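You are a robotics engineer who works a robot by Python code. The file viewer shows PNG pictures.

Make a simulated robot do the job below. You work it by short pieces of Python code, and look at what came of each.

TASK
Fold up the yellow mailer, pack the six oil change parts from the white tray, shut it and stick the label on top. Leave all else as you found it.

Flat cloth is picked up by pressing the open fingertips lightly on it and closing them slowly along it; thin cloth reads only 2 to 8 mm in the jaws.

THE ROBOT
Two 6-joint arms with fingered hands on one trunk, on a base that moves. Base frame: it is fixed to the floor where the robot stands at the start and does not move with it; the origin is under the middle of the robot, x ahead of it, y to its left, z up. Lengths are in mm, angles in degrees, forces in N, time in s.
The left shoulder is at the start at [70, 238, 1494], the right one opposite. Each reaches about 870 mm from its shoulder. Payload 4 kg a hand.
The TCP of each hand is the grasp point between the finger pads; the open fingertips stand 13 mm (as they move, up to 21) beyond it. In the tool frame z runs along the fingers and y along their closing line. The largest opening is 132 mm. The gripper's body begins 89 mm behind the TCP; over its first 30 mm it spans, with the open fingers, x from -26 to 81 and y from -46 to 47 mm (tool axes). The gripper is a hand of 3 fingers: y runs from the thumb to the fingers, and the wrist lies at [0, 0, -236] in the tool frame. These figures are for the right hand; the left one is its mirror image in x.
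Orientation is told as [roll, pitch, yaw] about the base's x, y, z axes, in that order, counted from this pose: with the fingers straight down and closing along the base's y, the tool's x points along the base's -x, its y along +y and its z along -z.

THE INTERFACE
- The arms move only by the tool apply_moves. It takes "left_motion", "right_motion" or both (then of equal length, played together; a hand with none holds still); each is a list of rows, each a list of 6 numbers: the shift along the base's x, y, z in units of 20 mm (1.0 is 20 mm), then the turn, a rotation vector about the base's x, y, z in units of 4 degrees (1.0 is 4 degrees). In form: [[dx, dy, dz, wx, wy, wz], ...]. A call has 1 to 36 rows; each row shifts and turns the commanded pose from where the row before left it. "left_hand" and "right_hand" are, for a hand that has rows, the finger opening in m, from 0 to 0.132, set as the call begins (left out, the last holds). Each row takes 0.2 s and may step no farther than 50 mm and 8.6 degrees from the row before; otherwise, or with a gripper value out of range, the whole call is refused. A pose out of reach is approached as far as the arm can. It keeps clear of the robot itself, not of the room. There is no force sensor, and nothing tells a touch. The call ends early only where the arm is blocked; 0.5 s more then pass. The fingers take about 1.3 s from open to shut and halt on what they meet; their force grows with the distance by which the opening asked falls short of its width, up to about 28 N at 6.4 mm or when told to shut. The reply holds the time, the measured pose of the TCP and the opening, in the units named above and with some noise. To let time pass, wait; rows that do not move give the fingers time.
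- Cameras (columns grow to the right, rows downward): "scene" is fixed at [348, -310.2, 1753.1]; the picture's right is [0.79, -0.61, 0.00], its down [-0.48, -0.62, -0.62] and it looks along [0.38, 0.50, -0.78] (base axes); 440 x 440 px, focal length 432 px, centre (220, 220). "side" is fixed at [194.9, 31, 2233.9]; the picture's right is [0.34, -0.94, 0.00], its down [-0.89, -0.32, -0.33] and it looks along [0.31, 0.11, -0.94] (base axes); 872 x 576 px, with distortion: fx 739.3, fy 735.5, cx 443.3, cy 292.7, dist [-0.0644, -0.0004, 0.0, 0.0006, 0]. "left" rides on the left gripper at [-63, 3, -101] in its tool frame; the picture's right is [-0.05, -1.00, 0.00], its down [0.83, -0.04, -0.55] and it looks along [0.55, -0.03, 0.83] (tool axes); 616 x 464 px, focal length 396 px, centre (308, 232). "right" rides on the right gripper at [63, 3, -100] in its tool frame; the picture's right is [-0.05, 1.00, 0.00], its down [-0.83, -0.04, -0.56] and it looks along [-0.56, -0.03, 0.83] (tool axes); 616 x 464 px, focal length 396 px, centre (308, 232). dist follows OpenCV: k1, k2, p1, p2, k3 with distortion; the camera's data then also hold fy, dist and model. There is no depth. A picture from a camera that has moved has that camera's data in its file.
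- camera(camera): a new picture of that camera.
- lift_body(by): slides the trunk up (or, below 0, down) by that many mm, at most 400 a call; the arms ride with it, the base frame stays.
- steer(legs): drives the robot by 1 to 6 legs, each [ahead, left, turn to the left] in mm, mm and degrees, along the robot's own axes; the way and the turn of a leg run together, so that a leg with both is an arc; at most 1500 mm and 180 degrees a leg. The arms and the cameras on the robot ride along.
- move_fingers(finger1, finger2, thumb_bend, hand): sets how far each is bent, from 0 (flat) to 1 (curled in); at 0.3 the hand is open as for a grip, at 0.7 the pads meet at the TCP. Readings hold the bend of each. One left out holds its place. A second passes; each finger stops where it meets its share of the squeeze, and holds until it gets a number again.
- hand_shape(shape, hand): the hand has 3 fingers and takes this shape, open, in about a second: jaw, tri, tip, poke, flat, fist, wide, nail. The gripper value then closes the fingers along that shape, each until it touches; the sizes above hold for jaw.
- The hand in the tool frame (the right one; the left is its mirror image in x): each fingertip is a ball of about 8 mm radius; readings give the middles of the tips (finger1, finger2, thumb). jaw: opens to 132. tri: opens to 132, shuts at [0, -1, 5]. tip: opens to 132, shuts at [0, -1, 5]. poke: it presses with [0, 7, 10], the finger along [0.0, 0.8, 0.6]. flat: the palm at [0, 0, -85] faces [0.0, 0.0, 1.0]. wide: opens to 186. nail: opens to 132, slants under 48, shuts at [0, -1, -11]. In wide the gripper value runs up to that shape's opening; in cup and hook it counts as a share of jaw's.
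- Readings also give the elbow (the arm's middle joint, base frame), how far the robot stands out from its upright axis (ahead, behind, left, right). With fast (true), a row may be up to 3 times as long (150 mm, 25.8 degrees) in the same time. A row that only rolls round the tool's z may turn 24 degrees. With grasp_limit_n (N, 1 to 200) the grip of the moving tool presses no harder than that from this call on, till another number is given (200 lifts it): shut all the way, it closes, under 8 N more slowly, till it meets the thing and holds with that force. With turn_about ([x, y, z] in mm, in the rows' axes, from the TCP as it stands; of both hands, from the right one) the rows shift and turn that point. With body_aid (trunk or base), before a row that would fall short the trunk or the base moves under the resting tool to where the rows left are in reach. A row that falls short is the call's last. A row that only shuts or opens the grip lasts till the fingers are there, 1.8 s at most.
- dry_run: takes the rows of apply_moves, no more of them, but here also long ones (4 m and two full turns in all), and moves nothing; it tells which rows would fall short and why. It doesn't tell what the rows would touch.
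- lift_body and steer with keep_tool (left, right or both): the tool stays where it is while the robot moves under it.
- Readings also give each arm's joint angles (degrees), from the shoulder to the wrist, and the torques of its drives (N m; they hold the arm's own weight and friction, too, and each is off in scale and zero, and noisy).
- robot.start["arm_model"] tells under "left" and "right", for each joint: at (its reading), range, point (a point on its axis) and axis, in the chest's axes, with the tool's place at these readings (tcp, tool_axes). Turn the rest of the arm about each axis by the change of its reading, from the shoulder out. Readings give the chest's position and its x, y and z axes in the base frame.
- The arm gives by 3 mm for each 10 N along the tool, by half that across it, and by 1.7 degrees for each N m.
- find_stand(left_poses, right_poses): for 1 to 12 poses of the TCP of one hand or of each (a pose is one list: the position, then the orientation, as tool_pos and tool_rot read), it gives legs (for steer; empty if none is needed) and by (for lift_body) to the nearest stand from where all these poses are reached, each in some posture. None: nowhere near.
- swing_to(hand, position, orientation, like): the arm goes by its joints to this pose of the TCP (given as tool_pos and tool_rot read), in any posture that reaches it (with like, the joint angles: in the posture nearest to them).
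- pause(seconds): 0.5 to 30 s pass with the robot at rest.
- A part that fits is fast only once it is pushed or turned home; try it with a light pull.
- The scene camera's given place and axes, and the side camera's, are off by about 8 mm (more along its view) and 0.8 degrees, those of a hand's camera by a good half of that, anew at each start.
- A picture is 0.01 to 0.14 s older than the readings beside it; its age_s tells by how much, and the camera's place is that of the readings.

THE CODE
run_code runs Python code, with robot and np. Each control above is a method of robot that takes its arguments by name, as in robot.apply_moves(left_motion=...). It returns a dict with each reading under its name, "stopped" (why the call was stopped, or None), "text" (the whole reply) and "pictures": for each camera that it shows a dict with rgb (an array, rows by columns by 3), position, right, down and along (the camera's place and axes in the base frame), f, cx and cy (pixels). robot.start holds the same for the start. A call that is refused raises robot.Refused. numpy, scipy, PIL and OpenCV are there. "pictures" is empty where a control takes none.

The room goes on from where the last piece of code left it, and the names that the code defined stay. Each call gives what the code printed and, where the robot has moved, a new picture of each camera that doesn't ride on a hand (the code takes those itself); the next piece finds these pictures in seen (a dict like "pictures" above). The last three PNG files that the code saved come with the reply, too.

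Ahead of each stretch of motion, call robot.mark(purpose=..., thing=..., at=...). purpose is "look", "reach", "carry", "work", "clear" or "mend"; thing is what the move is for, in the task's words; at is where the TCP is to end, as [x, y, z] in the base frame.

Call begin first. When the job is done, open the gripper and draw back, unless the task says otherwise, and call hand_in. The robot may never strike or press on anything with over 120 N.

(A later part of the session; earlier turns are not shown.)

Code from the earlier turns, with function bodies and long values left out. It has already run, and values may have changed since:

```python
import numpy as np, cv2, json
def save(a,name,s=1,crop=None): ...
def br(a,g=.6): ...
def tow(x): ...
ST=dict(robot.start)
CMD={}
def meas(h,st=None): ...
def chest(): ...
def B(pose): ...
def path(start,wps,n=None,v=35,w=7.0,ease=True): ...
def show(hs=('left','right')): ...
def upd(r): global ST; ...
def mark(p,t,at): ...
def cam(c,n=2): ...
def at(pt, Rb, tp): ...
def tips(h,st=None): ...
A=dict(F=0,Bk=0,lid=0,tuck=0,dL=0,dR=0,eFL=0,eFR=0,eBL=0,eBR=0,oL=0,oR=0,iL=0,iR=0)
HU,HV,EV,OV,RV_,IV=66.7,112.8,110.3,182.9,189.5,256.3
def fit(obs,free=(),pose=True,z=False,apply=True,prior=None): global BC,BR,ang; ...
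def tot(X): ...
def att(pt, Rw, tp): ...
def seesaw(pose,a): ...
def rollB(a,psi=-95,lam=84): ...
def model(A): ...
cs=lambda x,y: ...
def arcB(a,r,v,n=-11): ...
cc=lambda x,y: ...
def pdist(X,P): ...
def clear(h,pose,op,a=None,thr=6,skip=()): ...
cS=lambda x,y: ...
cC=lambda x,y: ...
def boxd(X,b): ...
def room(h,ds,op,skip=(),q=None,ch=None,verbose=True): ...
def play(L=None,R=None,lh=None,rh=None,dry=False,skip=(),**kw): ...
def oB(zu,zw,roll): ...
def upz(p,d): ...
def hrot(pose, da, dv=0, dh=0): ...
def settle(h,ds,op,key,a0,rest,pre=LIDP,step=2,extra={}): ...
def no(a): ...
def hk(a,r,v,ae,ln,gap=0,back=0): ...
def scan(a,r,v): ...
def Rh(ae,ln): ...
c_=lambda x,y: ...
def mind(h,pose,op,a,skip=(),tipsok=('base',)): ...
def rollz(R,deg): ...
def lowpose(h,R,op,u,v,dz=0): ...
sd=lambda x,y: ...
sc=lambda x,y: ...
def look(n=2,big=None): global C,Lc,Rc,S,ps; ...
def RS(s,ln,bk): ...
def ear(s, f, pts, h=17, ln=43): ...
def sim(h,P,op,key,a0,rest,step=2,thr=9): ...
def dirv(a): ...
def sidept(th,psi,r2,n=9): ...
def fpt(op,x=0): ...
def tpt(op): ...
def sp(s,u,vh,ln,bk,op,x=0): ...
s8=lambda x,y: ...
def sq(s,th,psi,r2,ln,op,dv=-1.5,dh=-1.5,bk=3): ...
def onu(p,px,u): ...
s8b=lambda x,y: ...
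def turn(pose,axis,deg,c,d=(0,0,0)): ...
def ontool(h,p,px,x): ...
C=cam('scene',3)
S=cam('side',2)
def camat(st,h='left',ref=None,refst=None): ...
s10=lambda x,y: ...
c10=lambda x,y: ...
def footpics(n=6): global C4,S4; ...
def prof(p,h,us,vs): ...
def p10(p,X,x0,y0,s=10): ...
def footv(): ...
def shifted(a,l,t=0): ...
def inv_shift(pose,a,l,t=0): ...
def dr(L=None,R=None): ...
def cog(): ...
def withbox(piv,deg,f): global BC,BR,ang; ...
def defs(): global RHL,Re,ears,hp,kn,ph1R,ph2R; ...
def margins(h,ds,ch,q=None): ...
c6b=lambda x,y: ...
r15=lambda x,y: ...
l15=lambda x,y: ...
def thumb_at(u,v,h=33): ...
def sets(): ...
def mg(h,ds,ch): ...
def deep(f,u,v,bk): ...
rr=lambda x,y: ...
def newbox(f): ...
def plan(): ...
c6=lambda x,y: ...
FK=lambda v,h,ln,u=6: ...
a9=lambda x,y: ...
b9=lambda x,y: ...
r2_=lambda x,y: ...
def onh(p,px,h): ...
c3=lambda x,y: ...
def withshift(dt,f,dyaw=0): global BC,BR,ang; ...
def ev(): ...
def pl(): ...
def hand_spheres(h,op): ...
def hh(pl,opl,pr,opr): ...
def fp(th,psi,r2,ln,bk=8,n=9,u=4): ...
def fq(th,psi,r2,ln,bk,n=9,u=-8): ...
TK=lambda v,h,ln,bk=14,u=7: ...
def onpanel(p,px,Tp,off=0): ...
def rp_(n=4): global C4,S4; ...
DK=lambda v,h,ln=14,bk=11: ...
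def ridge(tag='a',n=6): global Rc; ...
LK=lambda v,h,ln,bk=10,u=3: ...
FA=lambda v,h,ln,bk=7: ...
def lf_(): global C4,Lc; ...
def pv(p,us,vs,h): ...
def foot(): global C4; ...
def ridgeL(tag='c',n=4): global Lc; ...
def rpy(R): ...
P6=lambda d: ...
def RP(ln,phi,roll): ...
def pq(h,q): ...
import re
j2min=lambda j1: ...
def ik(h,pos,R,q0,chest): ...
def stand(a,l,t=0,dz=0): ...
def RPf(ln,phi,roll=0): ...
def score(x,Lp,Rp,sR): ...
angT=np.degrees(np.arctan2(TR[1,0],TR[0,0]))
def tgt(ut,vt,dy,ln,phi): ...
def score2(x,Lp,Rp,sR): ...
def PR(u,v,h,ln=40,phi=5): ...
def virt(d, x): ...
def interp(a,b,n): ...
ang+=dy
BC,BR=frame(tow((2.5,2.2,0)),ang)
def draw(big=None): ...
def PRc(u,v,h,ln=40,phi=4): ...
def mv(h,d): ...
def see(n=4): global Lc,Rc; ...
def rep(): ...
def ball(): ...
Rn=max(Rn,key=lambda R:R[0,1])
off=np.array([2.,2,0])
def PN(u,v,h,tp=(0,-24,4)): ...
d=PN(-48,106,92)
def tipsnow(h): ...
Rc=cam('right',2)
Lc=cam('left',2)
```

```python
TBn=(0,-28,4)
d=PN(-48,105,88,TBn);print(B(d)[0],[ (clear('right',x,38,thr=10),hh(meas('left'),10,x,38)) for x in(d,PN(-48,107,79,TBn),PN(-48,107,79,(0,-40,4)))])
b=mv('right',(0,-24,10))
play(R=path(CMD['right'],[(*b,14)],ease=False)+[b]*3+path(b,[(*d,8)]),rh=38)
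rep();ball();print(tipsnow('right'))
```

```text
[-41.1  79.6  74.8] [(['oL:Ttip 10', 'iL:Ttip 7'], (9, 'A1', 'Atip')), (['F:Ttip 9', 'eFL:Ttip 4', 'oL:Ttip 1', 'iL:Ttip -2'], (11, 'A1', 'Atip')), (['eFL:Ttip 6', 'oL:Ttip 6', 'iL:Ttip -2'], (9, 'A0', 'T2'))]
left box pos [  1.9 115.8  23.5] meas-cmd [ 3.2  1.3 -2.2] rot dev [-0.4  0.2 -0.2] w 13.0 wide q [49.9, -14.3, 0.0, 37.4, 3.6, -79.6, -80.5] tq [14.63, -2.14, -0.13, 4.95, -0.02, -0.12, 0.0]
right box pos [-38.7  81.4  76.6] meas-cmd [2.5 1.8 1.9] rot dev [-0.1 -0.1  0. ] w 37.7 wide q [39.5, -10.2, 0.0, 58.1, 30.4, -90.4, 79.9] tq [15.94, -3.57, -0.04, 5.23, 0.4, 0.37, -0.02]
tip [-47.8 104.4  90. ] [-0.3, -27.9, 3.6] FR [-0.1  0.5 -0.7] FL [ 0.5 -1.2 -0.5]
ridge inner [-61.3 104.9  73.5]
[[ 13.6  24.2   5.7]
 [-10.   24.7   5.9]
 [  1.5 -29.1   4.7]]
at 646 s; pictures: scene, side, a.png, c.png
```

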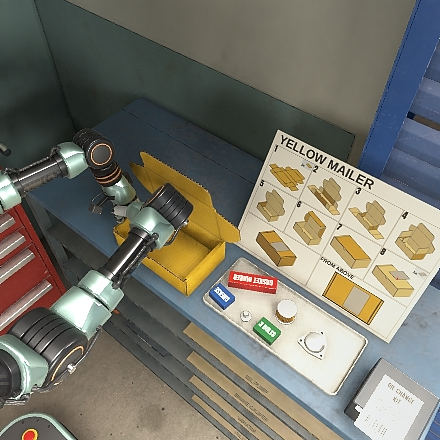

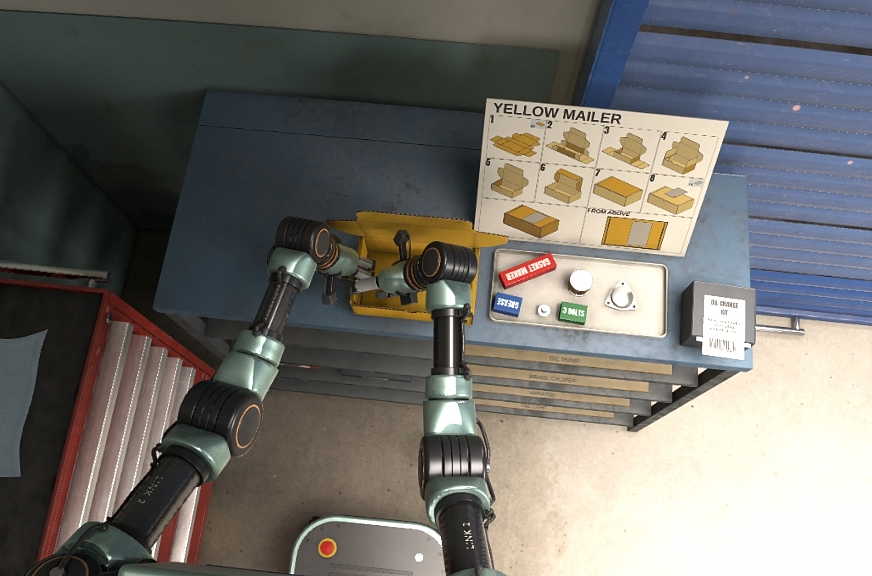

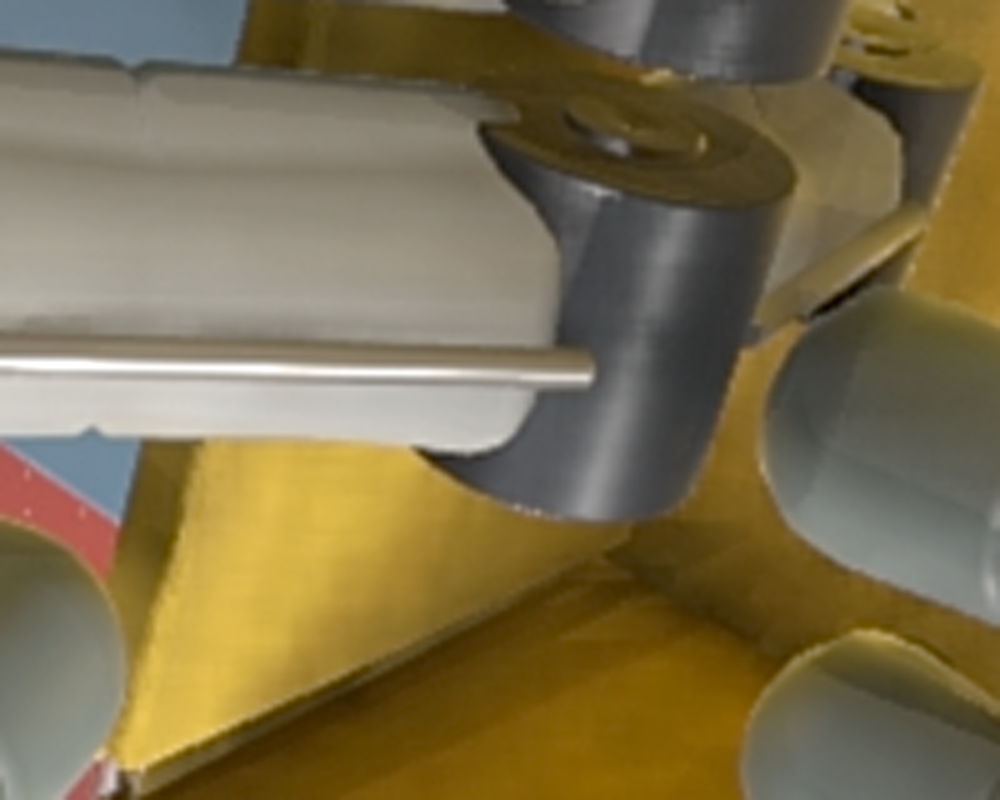

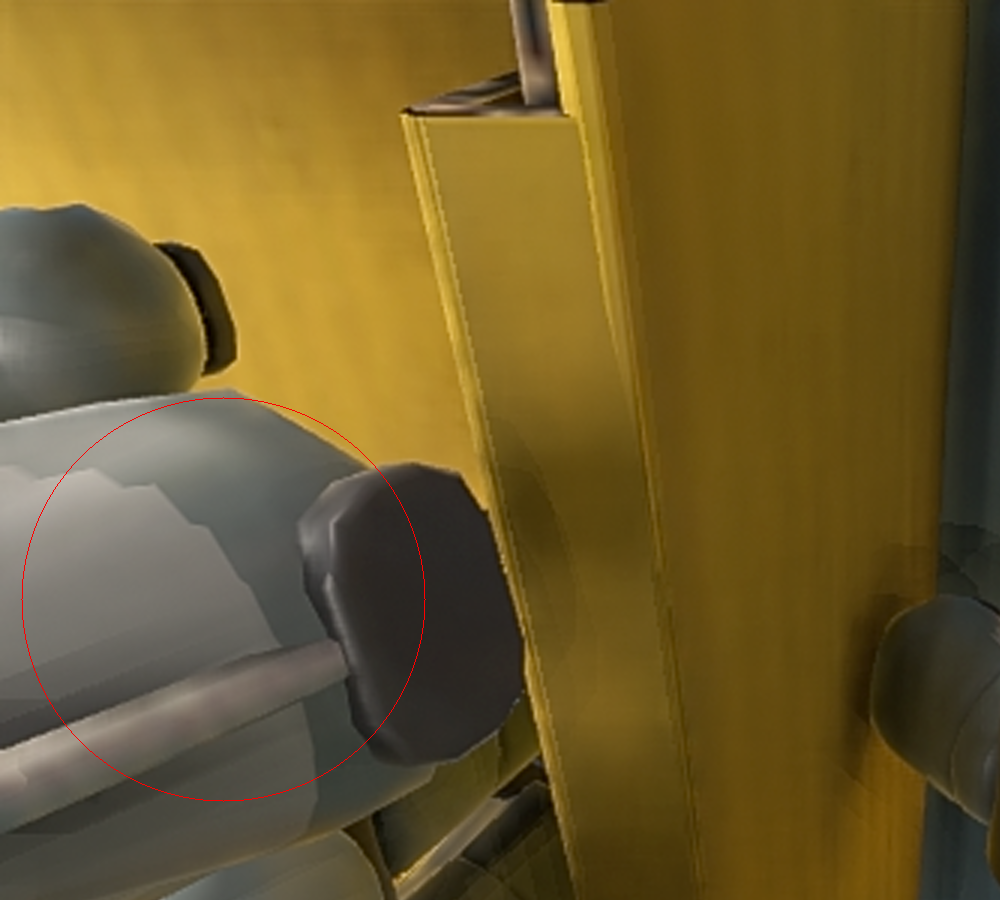

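```python
t0R=list(ST['right_joint torques'])
mark('work','mailer, top of left inner wall',mv('right',(0,2,-15))[0])
play(R=path(CMD['right'],[(*mv('right',(0,1.8,-5)),4),(*mv('right',(0,1.8,-11)),3),(*mv('right',(0.3,0.8,-18)),3)]))
rep();ball()
```

```text
left box pos [  1.6 115.8  23.5] meas-cmd [ 2.9  1.4 -2.2] rot dev [-0.3  0.1 -0.2] w 12.7 wide q [50.0, -14.3, 0.0, 37.0, 3.6, -79.3, -80.5] tq [14.89, -2.23, -0.14, 4.92, 0.08, -0.44, -0.02]
right box pos [-36.8  81.8  63.4] meas-cmd [4.  1.4 6.7] rot dev [ 0.7 -0.2  0.2] w 40.0 wide q [39.7, -9.7, 0.0, 55.0, 31.5, -87.9, 78.1] tq [11.08, -1.31, -0.12, 2.29, -0.86, 0.08, -0.12]
tip [-47.7 107.7  78. ] [-0.9, -31.2, 4.8] FR [0.3 0.8 8.3] FL [ 2.  -1.5 -2. ]
ridge inner [-61.6 105.   73.5]
at 648 s; pictures: scene, side, a.png, c.png
```

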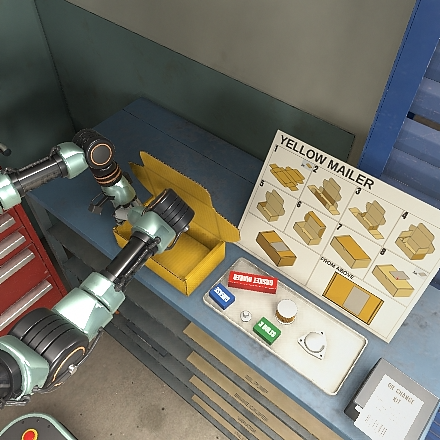

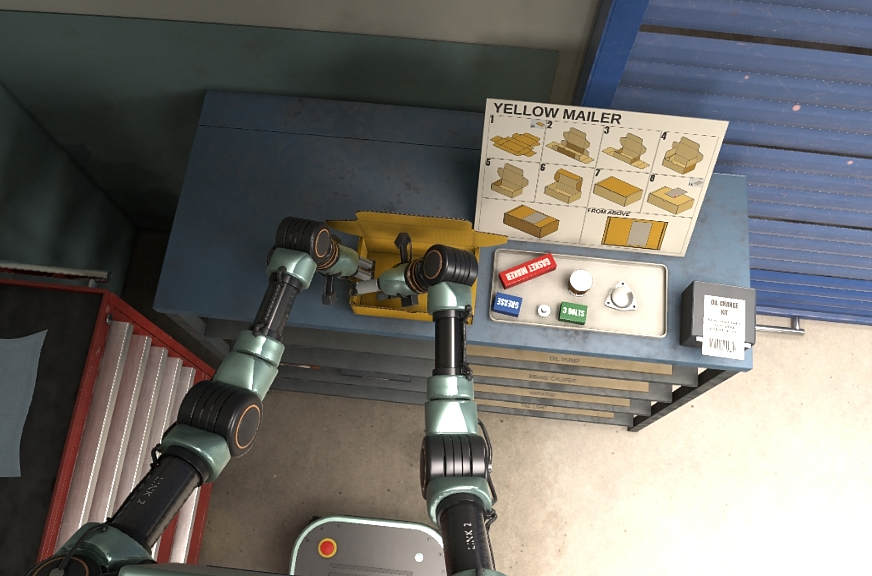

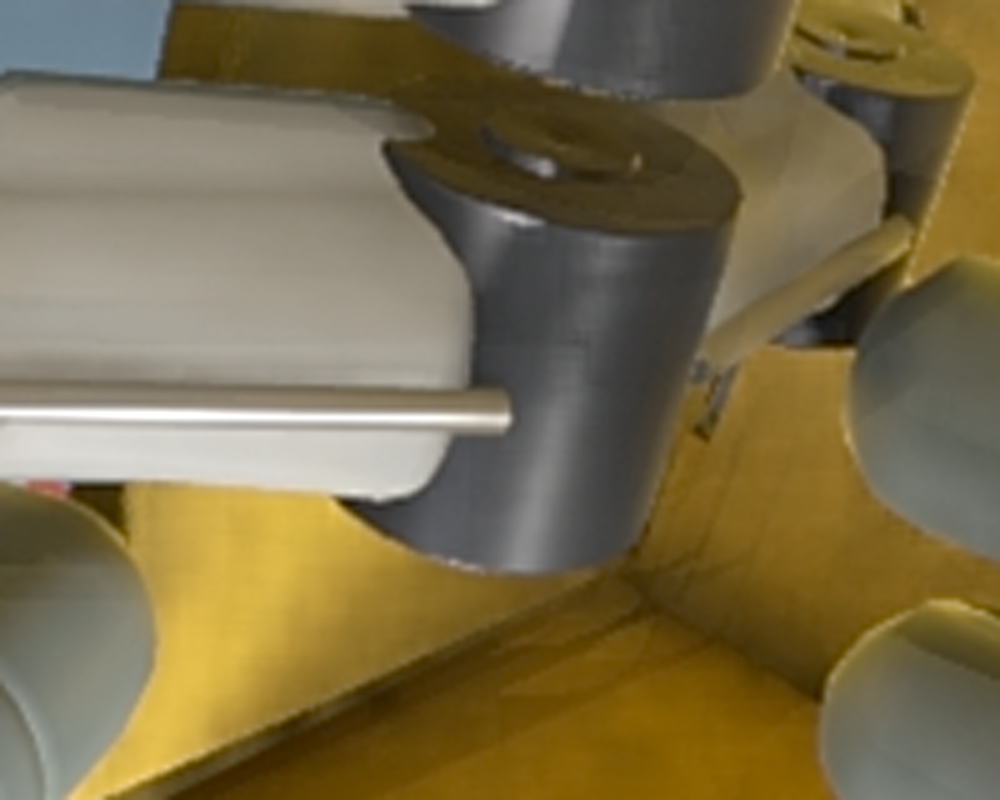

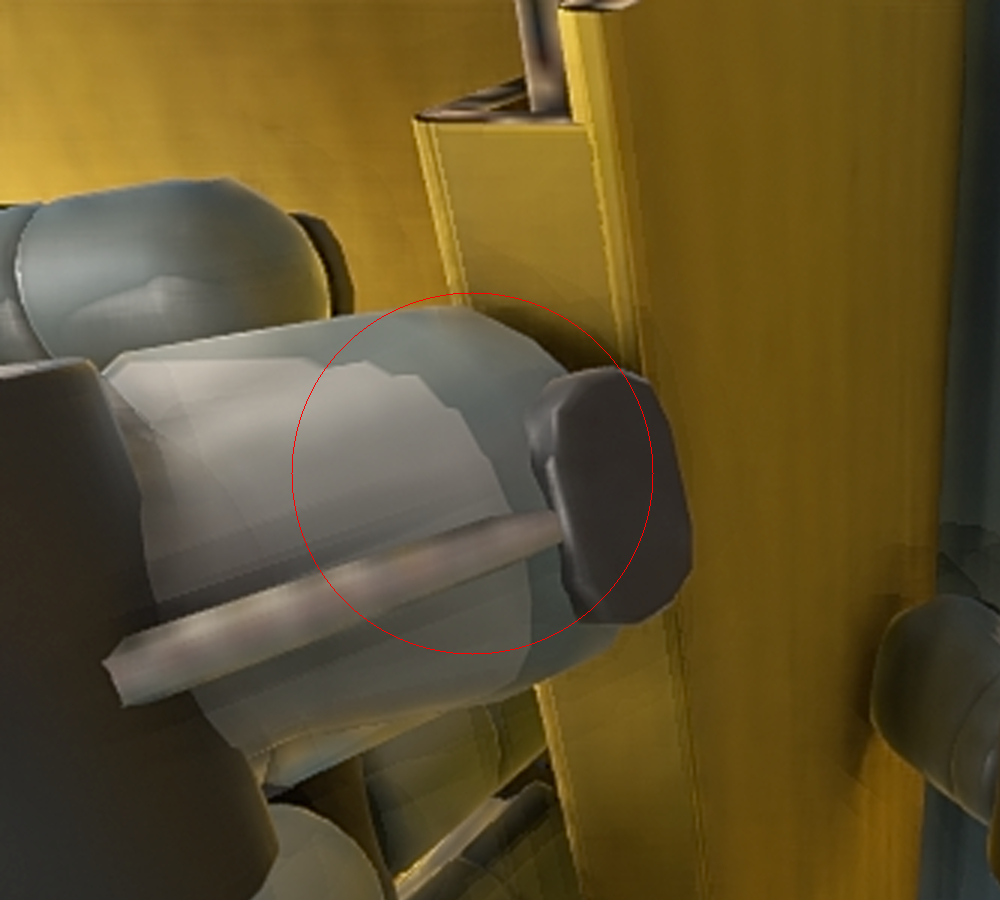

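```python
play(R=path(CMD['right'],[(*mv('right',(1,-4,-15)),4)]))
rep();ball()
```

```text
left box pos [ -0.1 116.9  24. ] meas-cmd [ 1.1  2.4 -1.7] rot dev [-0.2  0.1 -0.2] w 12.5 wide q [50.4, -14.1, 0.0, 36.1, 3.6, -78.8, -80.5] tq [15.96, -3.36, -0.15, 5.33, 0.45, -0.65, -0.03]
right box pos [-35.6  79.3  56.5] meas-cmd [ 4.2  2.8 14.8] rot dev [ 2.1 -0.4  0.2] w 43.3 wide q [40.6, -8.7, 0.0, 51.6, 34.0, -85.8, 76.1] tq [2.11, 3.1, -0.1, -2.95, -4.09, 0.17, -0.27]
tip [-47.  107.5  73.7] [-0.2, -34.6, 5.1] FR [-1.9  2.5 26.1] FL [ 3.5 -0.8 -4.8]
ridge inner [-64.  106.1  73.5]
at 650 s; pictures: scene, side, a.png, c.png
```

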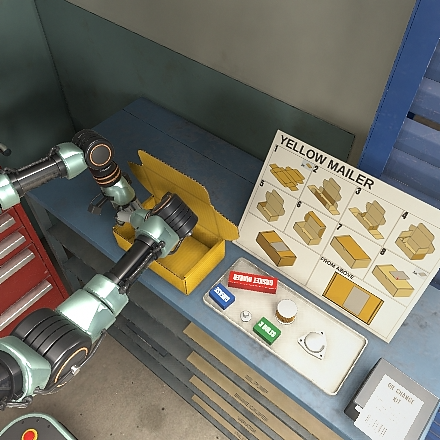

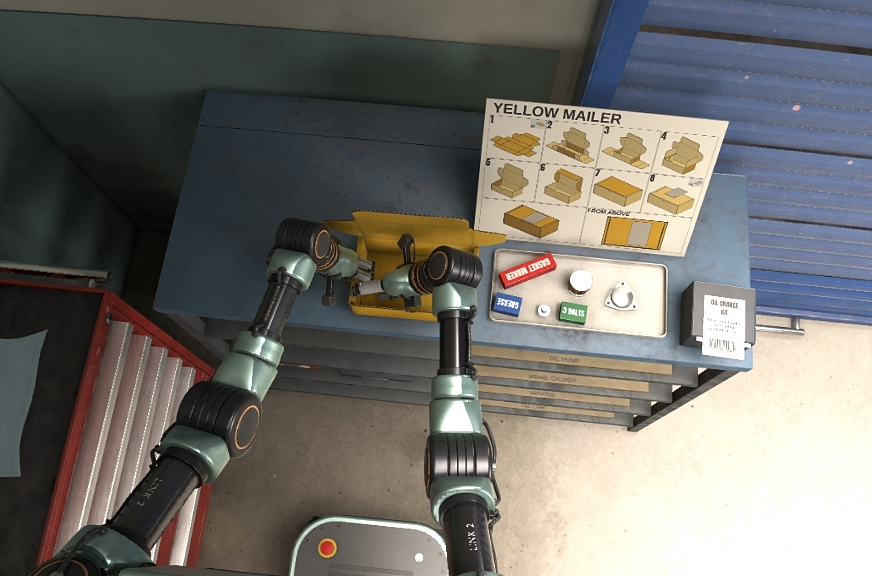

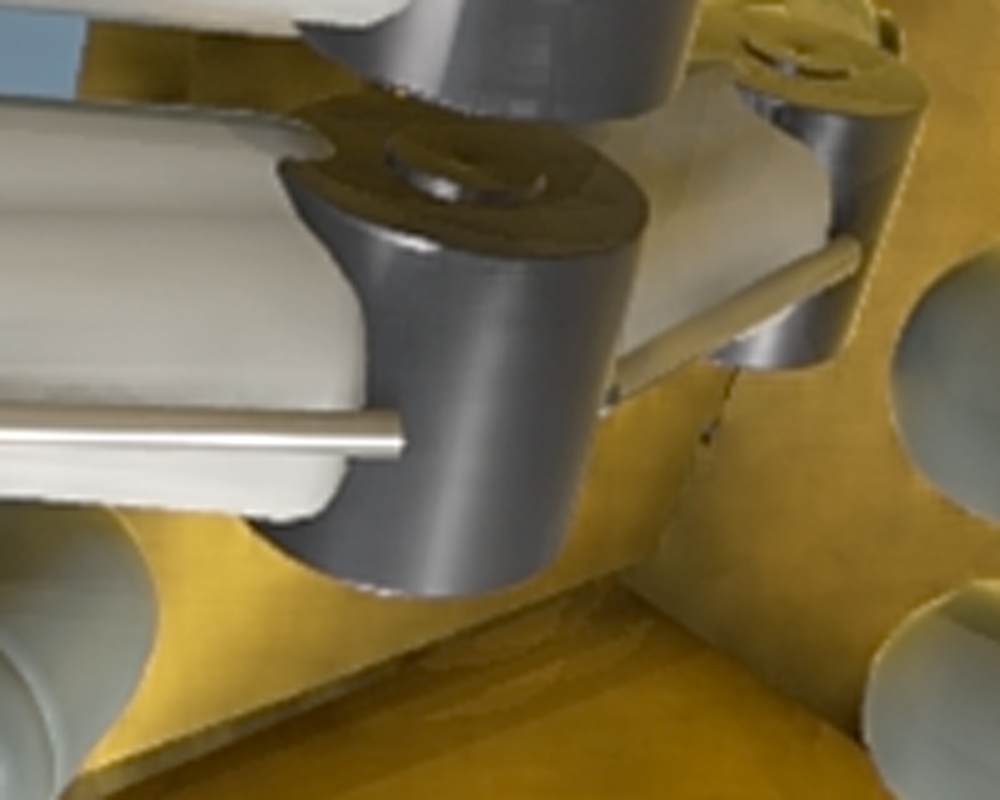

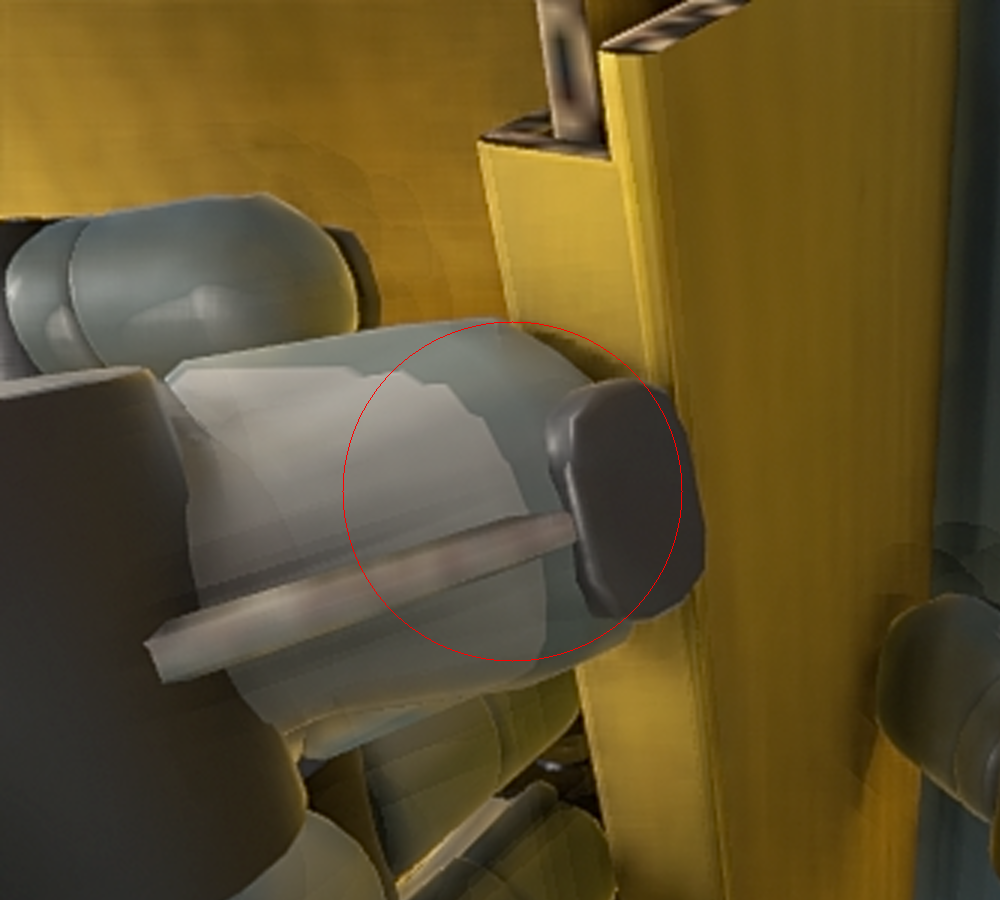

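```python
play(R=path(CMD['right'],[(*mv('right',(0.5,-1.5,-8)),3)]))
rep();ball()
```

```text
left box pos [ -0.7 114.7  25.5] meas-cmd [ 0.5  0.2 -0.2] rot dev [-0.3 -0.1 -0.2] w 11.3 wide q [50.8, -14.1, 0.0, 35.3, 3.8, -78.3, -80.5] tq [15.61, -2.39, -0.15, 6.09, 0.11, -0.85, -0.04]
right box pos [-36.3  79.8  58.4] meas-cmd [ 3.   4.9 24.7] rot dev [ 3.1 -0.7  0.7] w 39.7 wide q [41.3, -8.4, 0.0, 50.1, 35.2, -85.3, 75.2] tq [-2.81, 7.59, -0.23, -5.71, -6.56, 1.01, -0.24]
tip [-46.6 105.5  73.6] [0.0, -31.1, 5.5] FR [-6.5  5.  37.9] FL [ 4.2 -2.4 -5.4]
ridge inner [-64.  104.7  73.5]
at 651 s; pictures: scene, side, a.png, c.png
```

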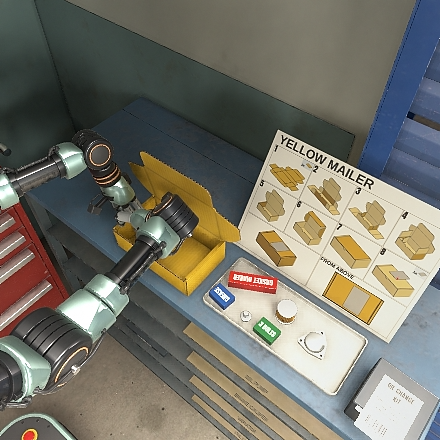

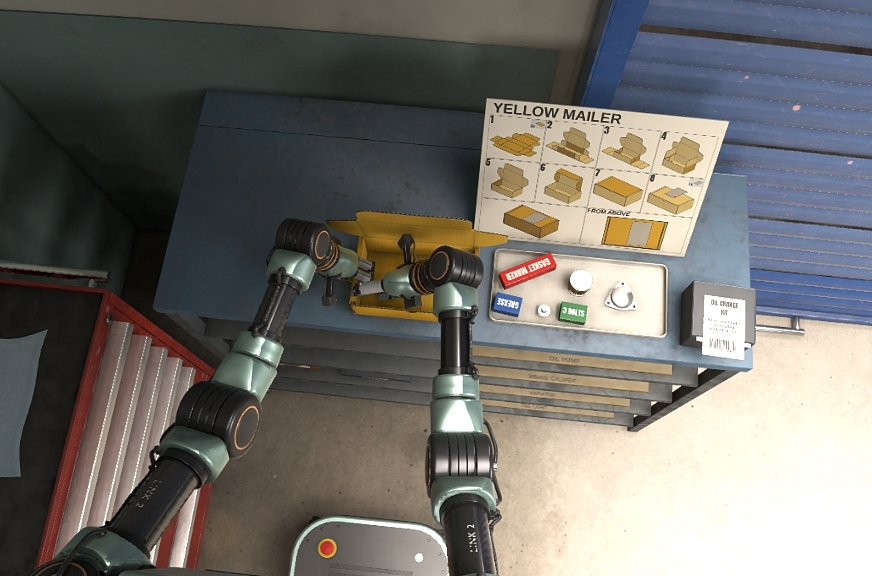

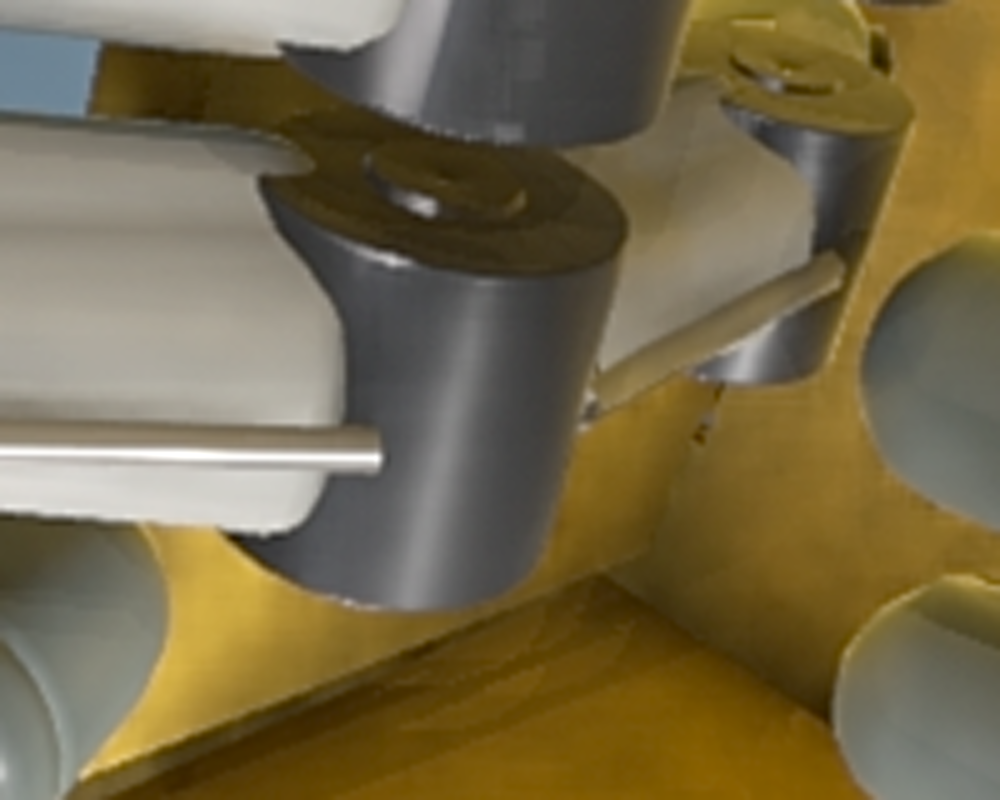

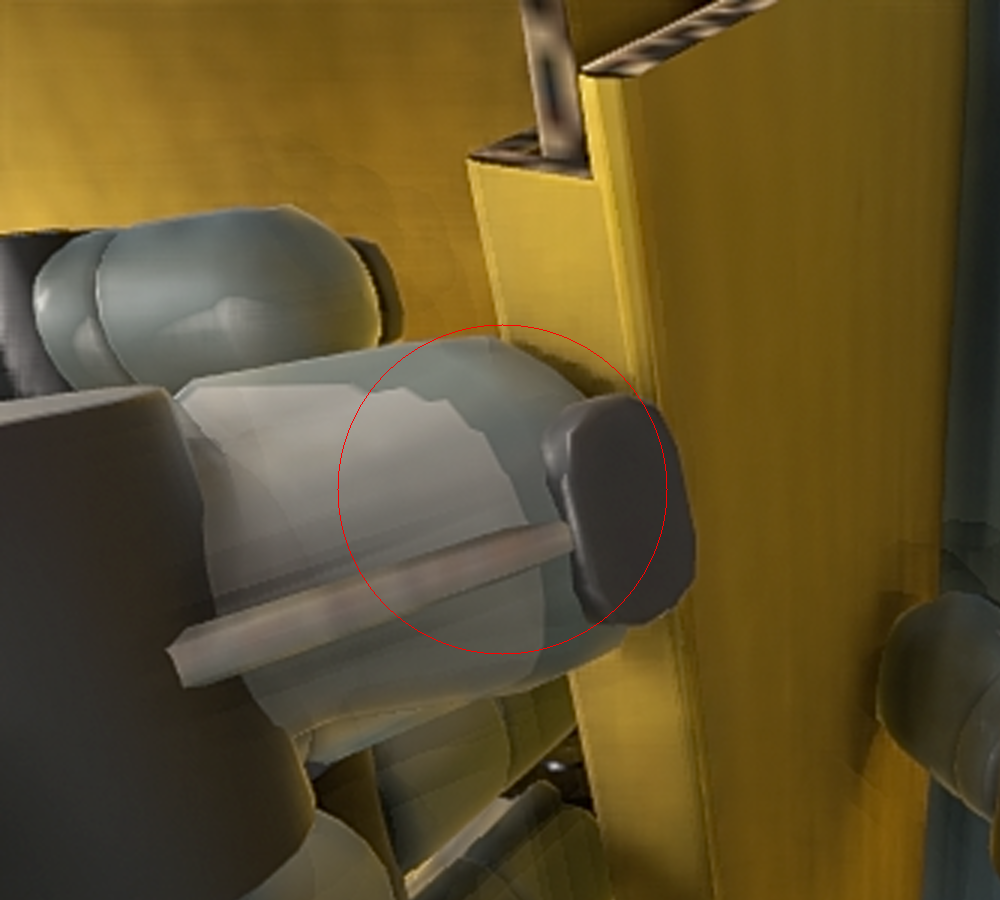

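```python
mark('clear','mailer, left inner wall',mv('right',(0,-25,55))[0])
Rr=[CMD['right']]*3+path(CMD['right'],[(*mv('right',(-1.5,5.5,26)),6),(*mv('right',(-2,4,40)),8),(*mv('right',(-6,-28,58)),15)])
play(L=[CMD['left']],R=Rr,lh=30)
show();look(4);save(br(Rc['rgb'],.8),'a.png',2);save(br(Lc['rgb'],.8),'c.png',2)
```

```text
left box pos [  0.5 116.7  24.4] meas-cmd [ 1.8  2.3 -1.3] rot dev [-0.4  0.2 -0.2] w 29.8 wide q [49.5, -14.2, 0.0, 38.1, 3.5, -79.8, -80.6] tq [16.1, -2.33, -0.18, 6.44, 0.14, -0.08, -0.05]
right box pos [-41.6  49.4  92.9] meas-cmd [3.7 2.5 1.2] rot dev [ 0.1 -0.   0.2] w 36.4 wide q [38.4, -6.9, 0.0, 63.6, 33.3, -95.0, 80.7] tq [15.13, -2.07, -0.09, 5.87, 0.39, 0.19, -0.04]
at 655 s; pictures: scene, side, b.png, a.png, c.png
```

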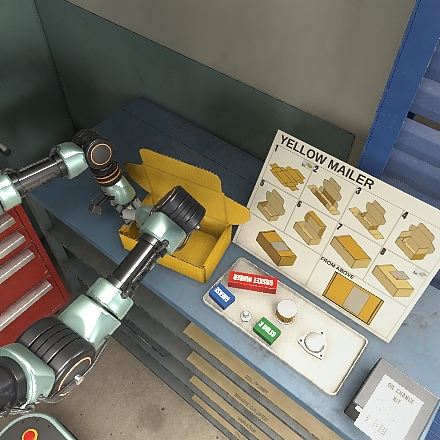

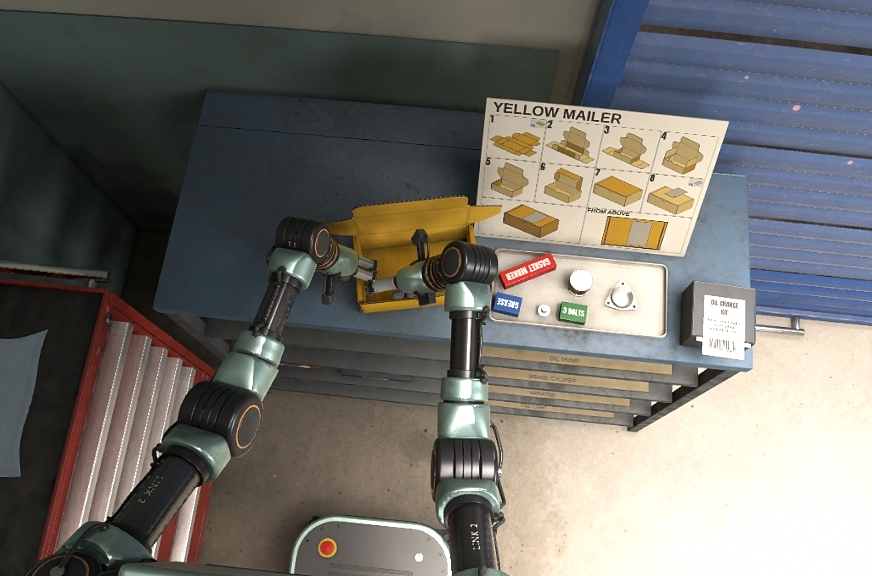

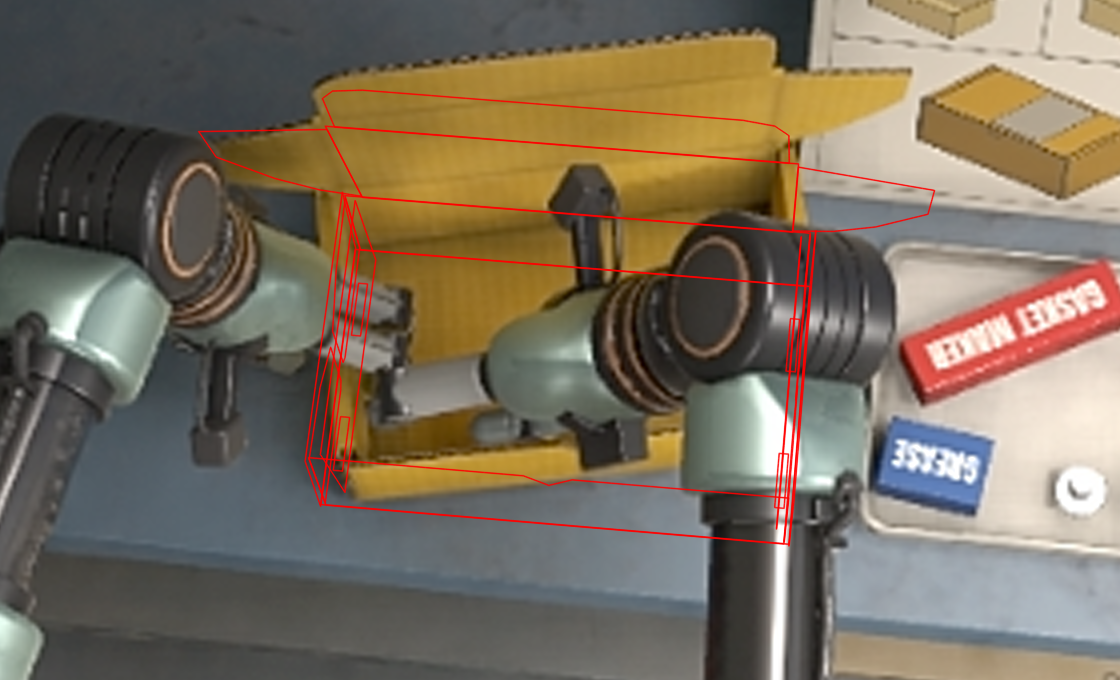

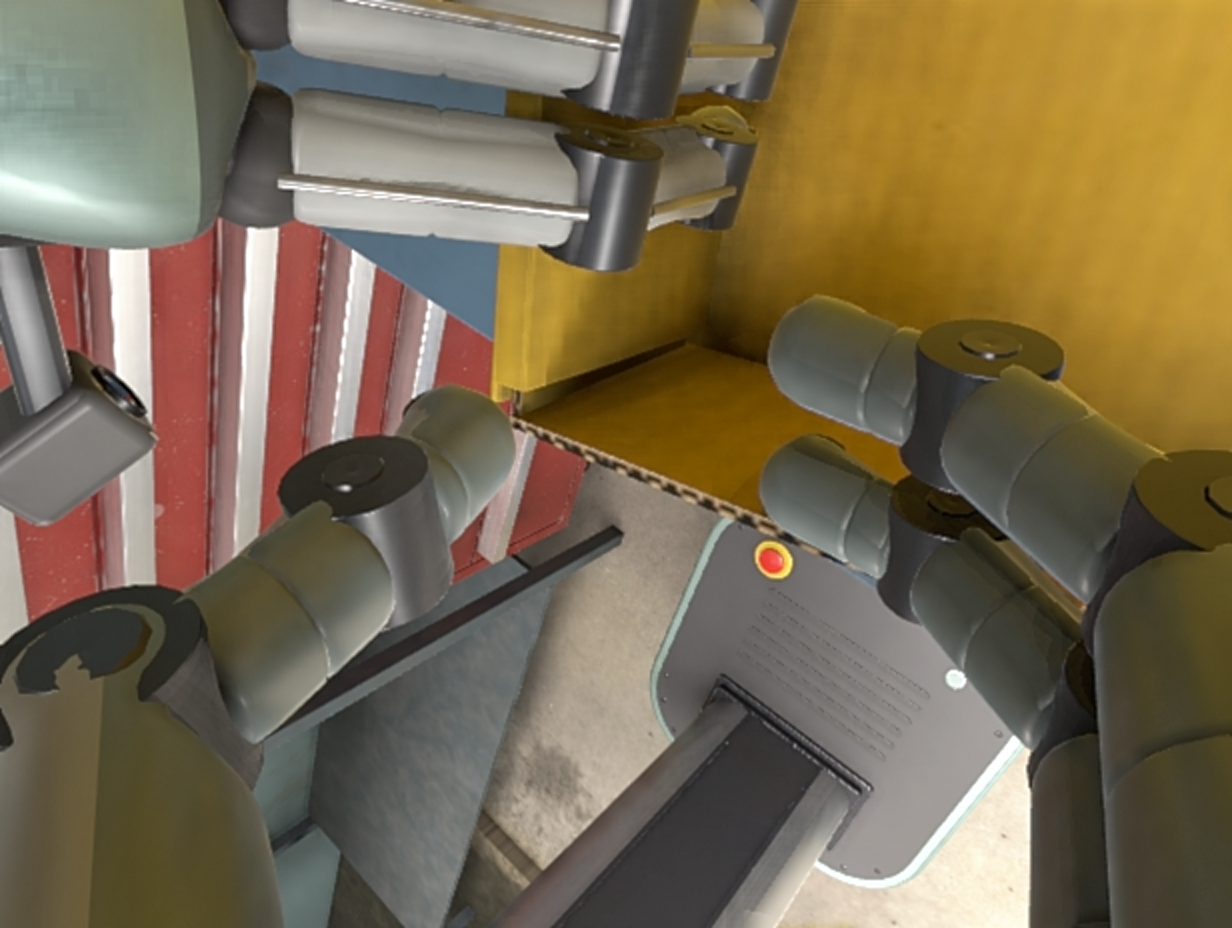

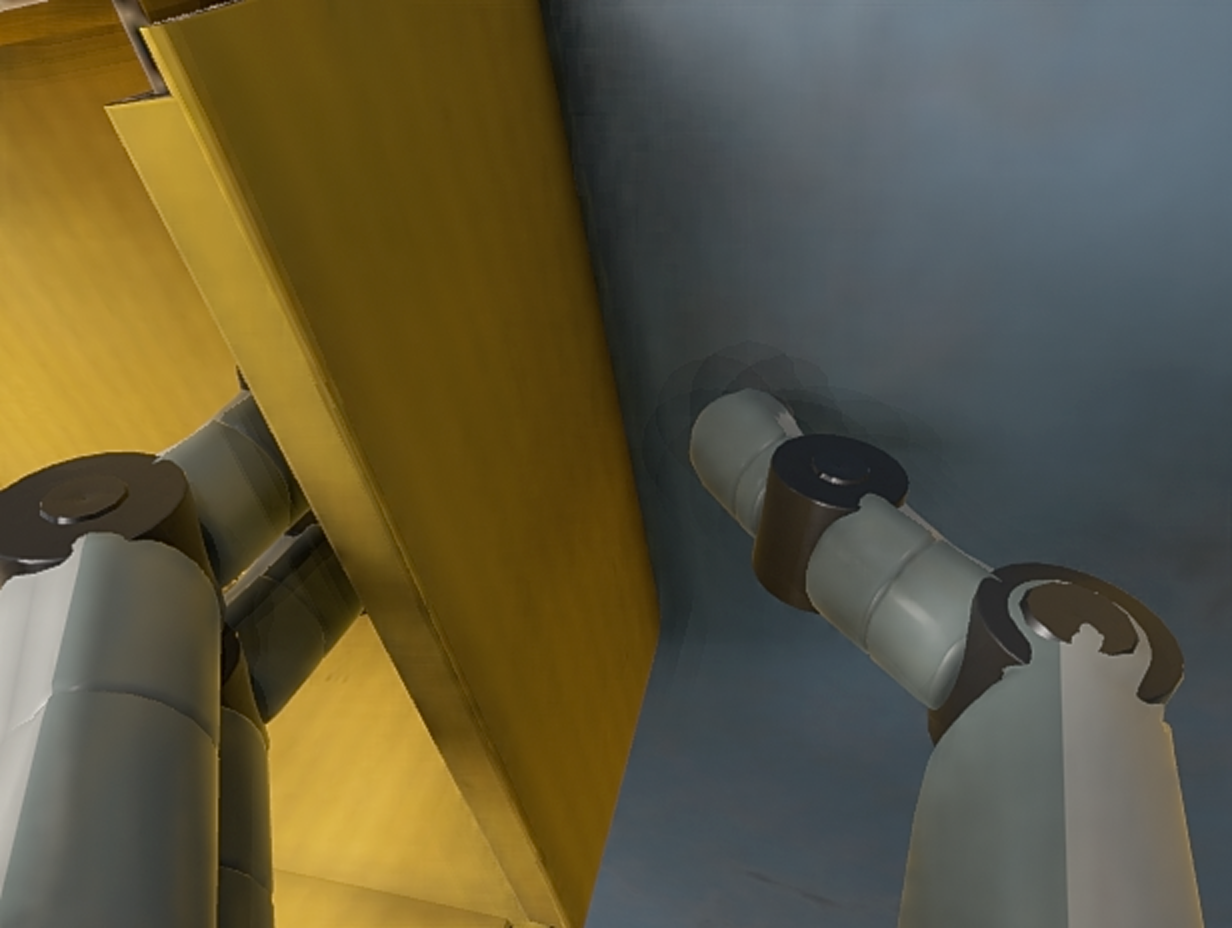

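```python
save(br(S['rgb'],.9),'b.png',5,(320,180,540,330));save(br(C['rgb'],.9),'a.png',7,(110,140,270,300))
```

```text
at 655 s; pictures: b.png, a.png
```

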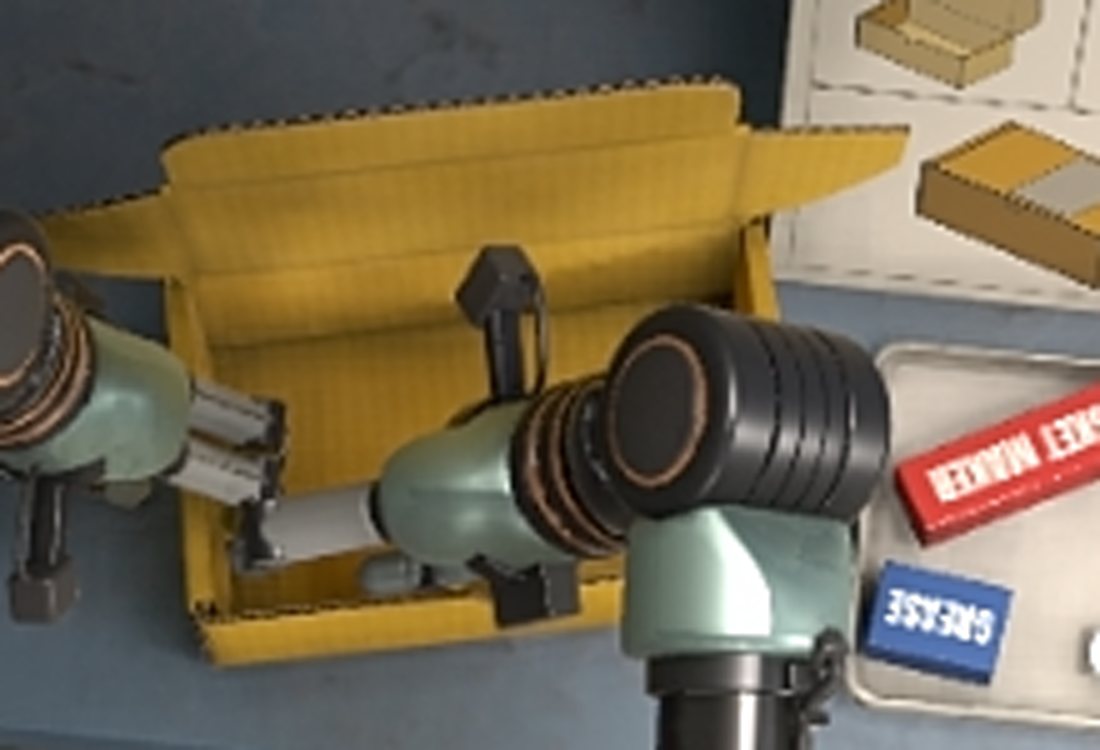

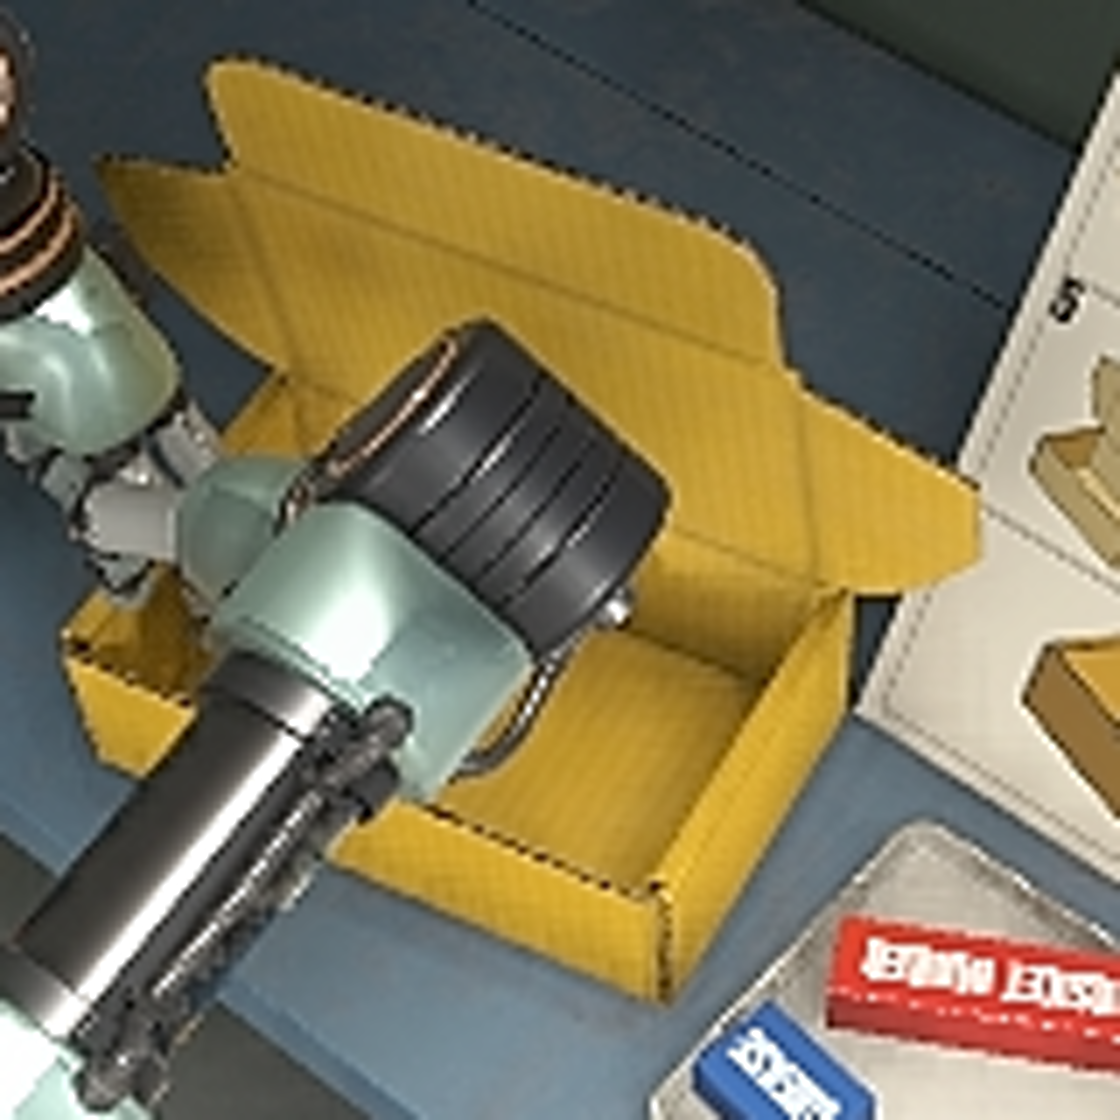

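```python
A.update(iL=180,oL=90,F=90,Bk=90)
s5=lambda x,y:(320+x/5-.5,180+y/5-.5);c7=lambda x,y:(110+x/7-.5,140+y/7-.5)
fit([(S,'base',(-67.5,113,-2),s5(215,665)),(S,'dR',(237.6,-162),s5(908,128)),(S,'lid',(259,-102),s5(748,128)),(S,'lid',(259,102),s5(165,192)),(S,'oR',(67.5,-OV),s5(768,222)),(S,'oL',(67.5,OV),s5(166,280)),
 (C,'base',(-67.5,-113,-2),c7(668,1003)),(C,'base',(-67.5,113,-2),c7(103,765)),(C,'dL',(237.6,162),c7(97,158)),(C,'dR',(237.6,-162),c7(978,490)),(C,'oR',(67.5,-OV),c7(850,595))],free=('lid','F'))
print(tot(BC),ang-angT,OV,RV_,IV,HU,HV,EV);show();print(tips('left'),tips('right'));draw()
for k in((66.7,-112.8,0),(-66.7,-112.8,0)):print(tot(tow(k)))
```

```text
base (-67.5, 113, -2) [0.4 1.1]; dR (237.6, -162) [1.4 0.3]; lid (259, -102) [0.4 0.3]; lid (259, 102) [-0.1 -0.4]; oR (67.5, -182.9) [-1.2 -1.3]; oL (67.5, 182.9) [ 0.8 -0.6]; base (-67.5, -113, -2) [-0.1  1.2]; base (-67.5, 113, -2) [-0.8 -0.5]; dL (237.6, 162) [-0.7 -0.5]; dR (237.6, -162) [ 0.1 -0.5]; oR (67.5, -182.9) [-0.4 -0.4]; 
shift [24.3 -1.7 11.5 -0. ] {'lid': 9.3, 'F': 90.0}
[ -49.2 -181.    -0. ] 12.53328589544671 182.9 189.5 256.3 66.7 112.8 110.3
left box pos [  0.4 120.8  24.4] meas-cmd [ 2.2  1.9 -1.3] rot dev [-0.4  0.3 -0.2] w 29.8 wide q [49.5, -14.2, 0.0, 38.1, 3.5, -79.8, -80.6] tq [16.1, -2.33, -0.18, 6.44, 0.14, -0.08, -0.05]
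right box pos [-54.4  63.3  92.9] meas-cmd [4.1 1.7 1.2] rot dev [ 0.1 -0.1  0.2] w 36.4 wide q [38.4, -6.9, 0.0, 63.6, 33.3, -95.0, 80.7] tq [15.13, -2.07, -0.09, 5.87, 0.39, 0.19, -0.04]
[[-15.7  99.2  23. ]
 [  7.2  94.6  26.7]
 [  5.8 143.1  15. ]] [[-37.3  45.4  76. ]
 [-60.9  44.6  70.5]
 [-58.   87.7 105.5]]
[  40.4 -276.7   -0. ]
[ -89.8 -305.6   -0. ]
at 655 s; pictures: a.png, b.png, c.png
```

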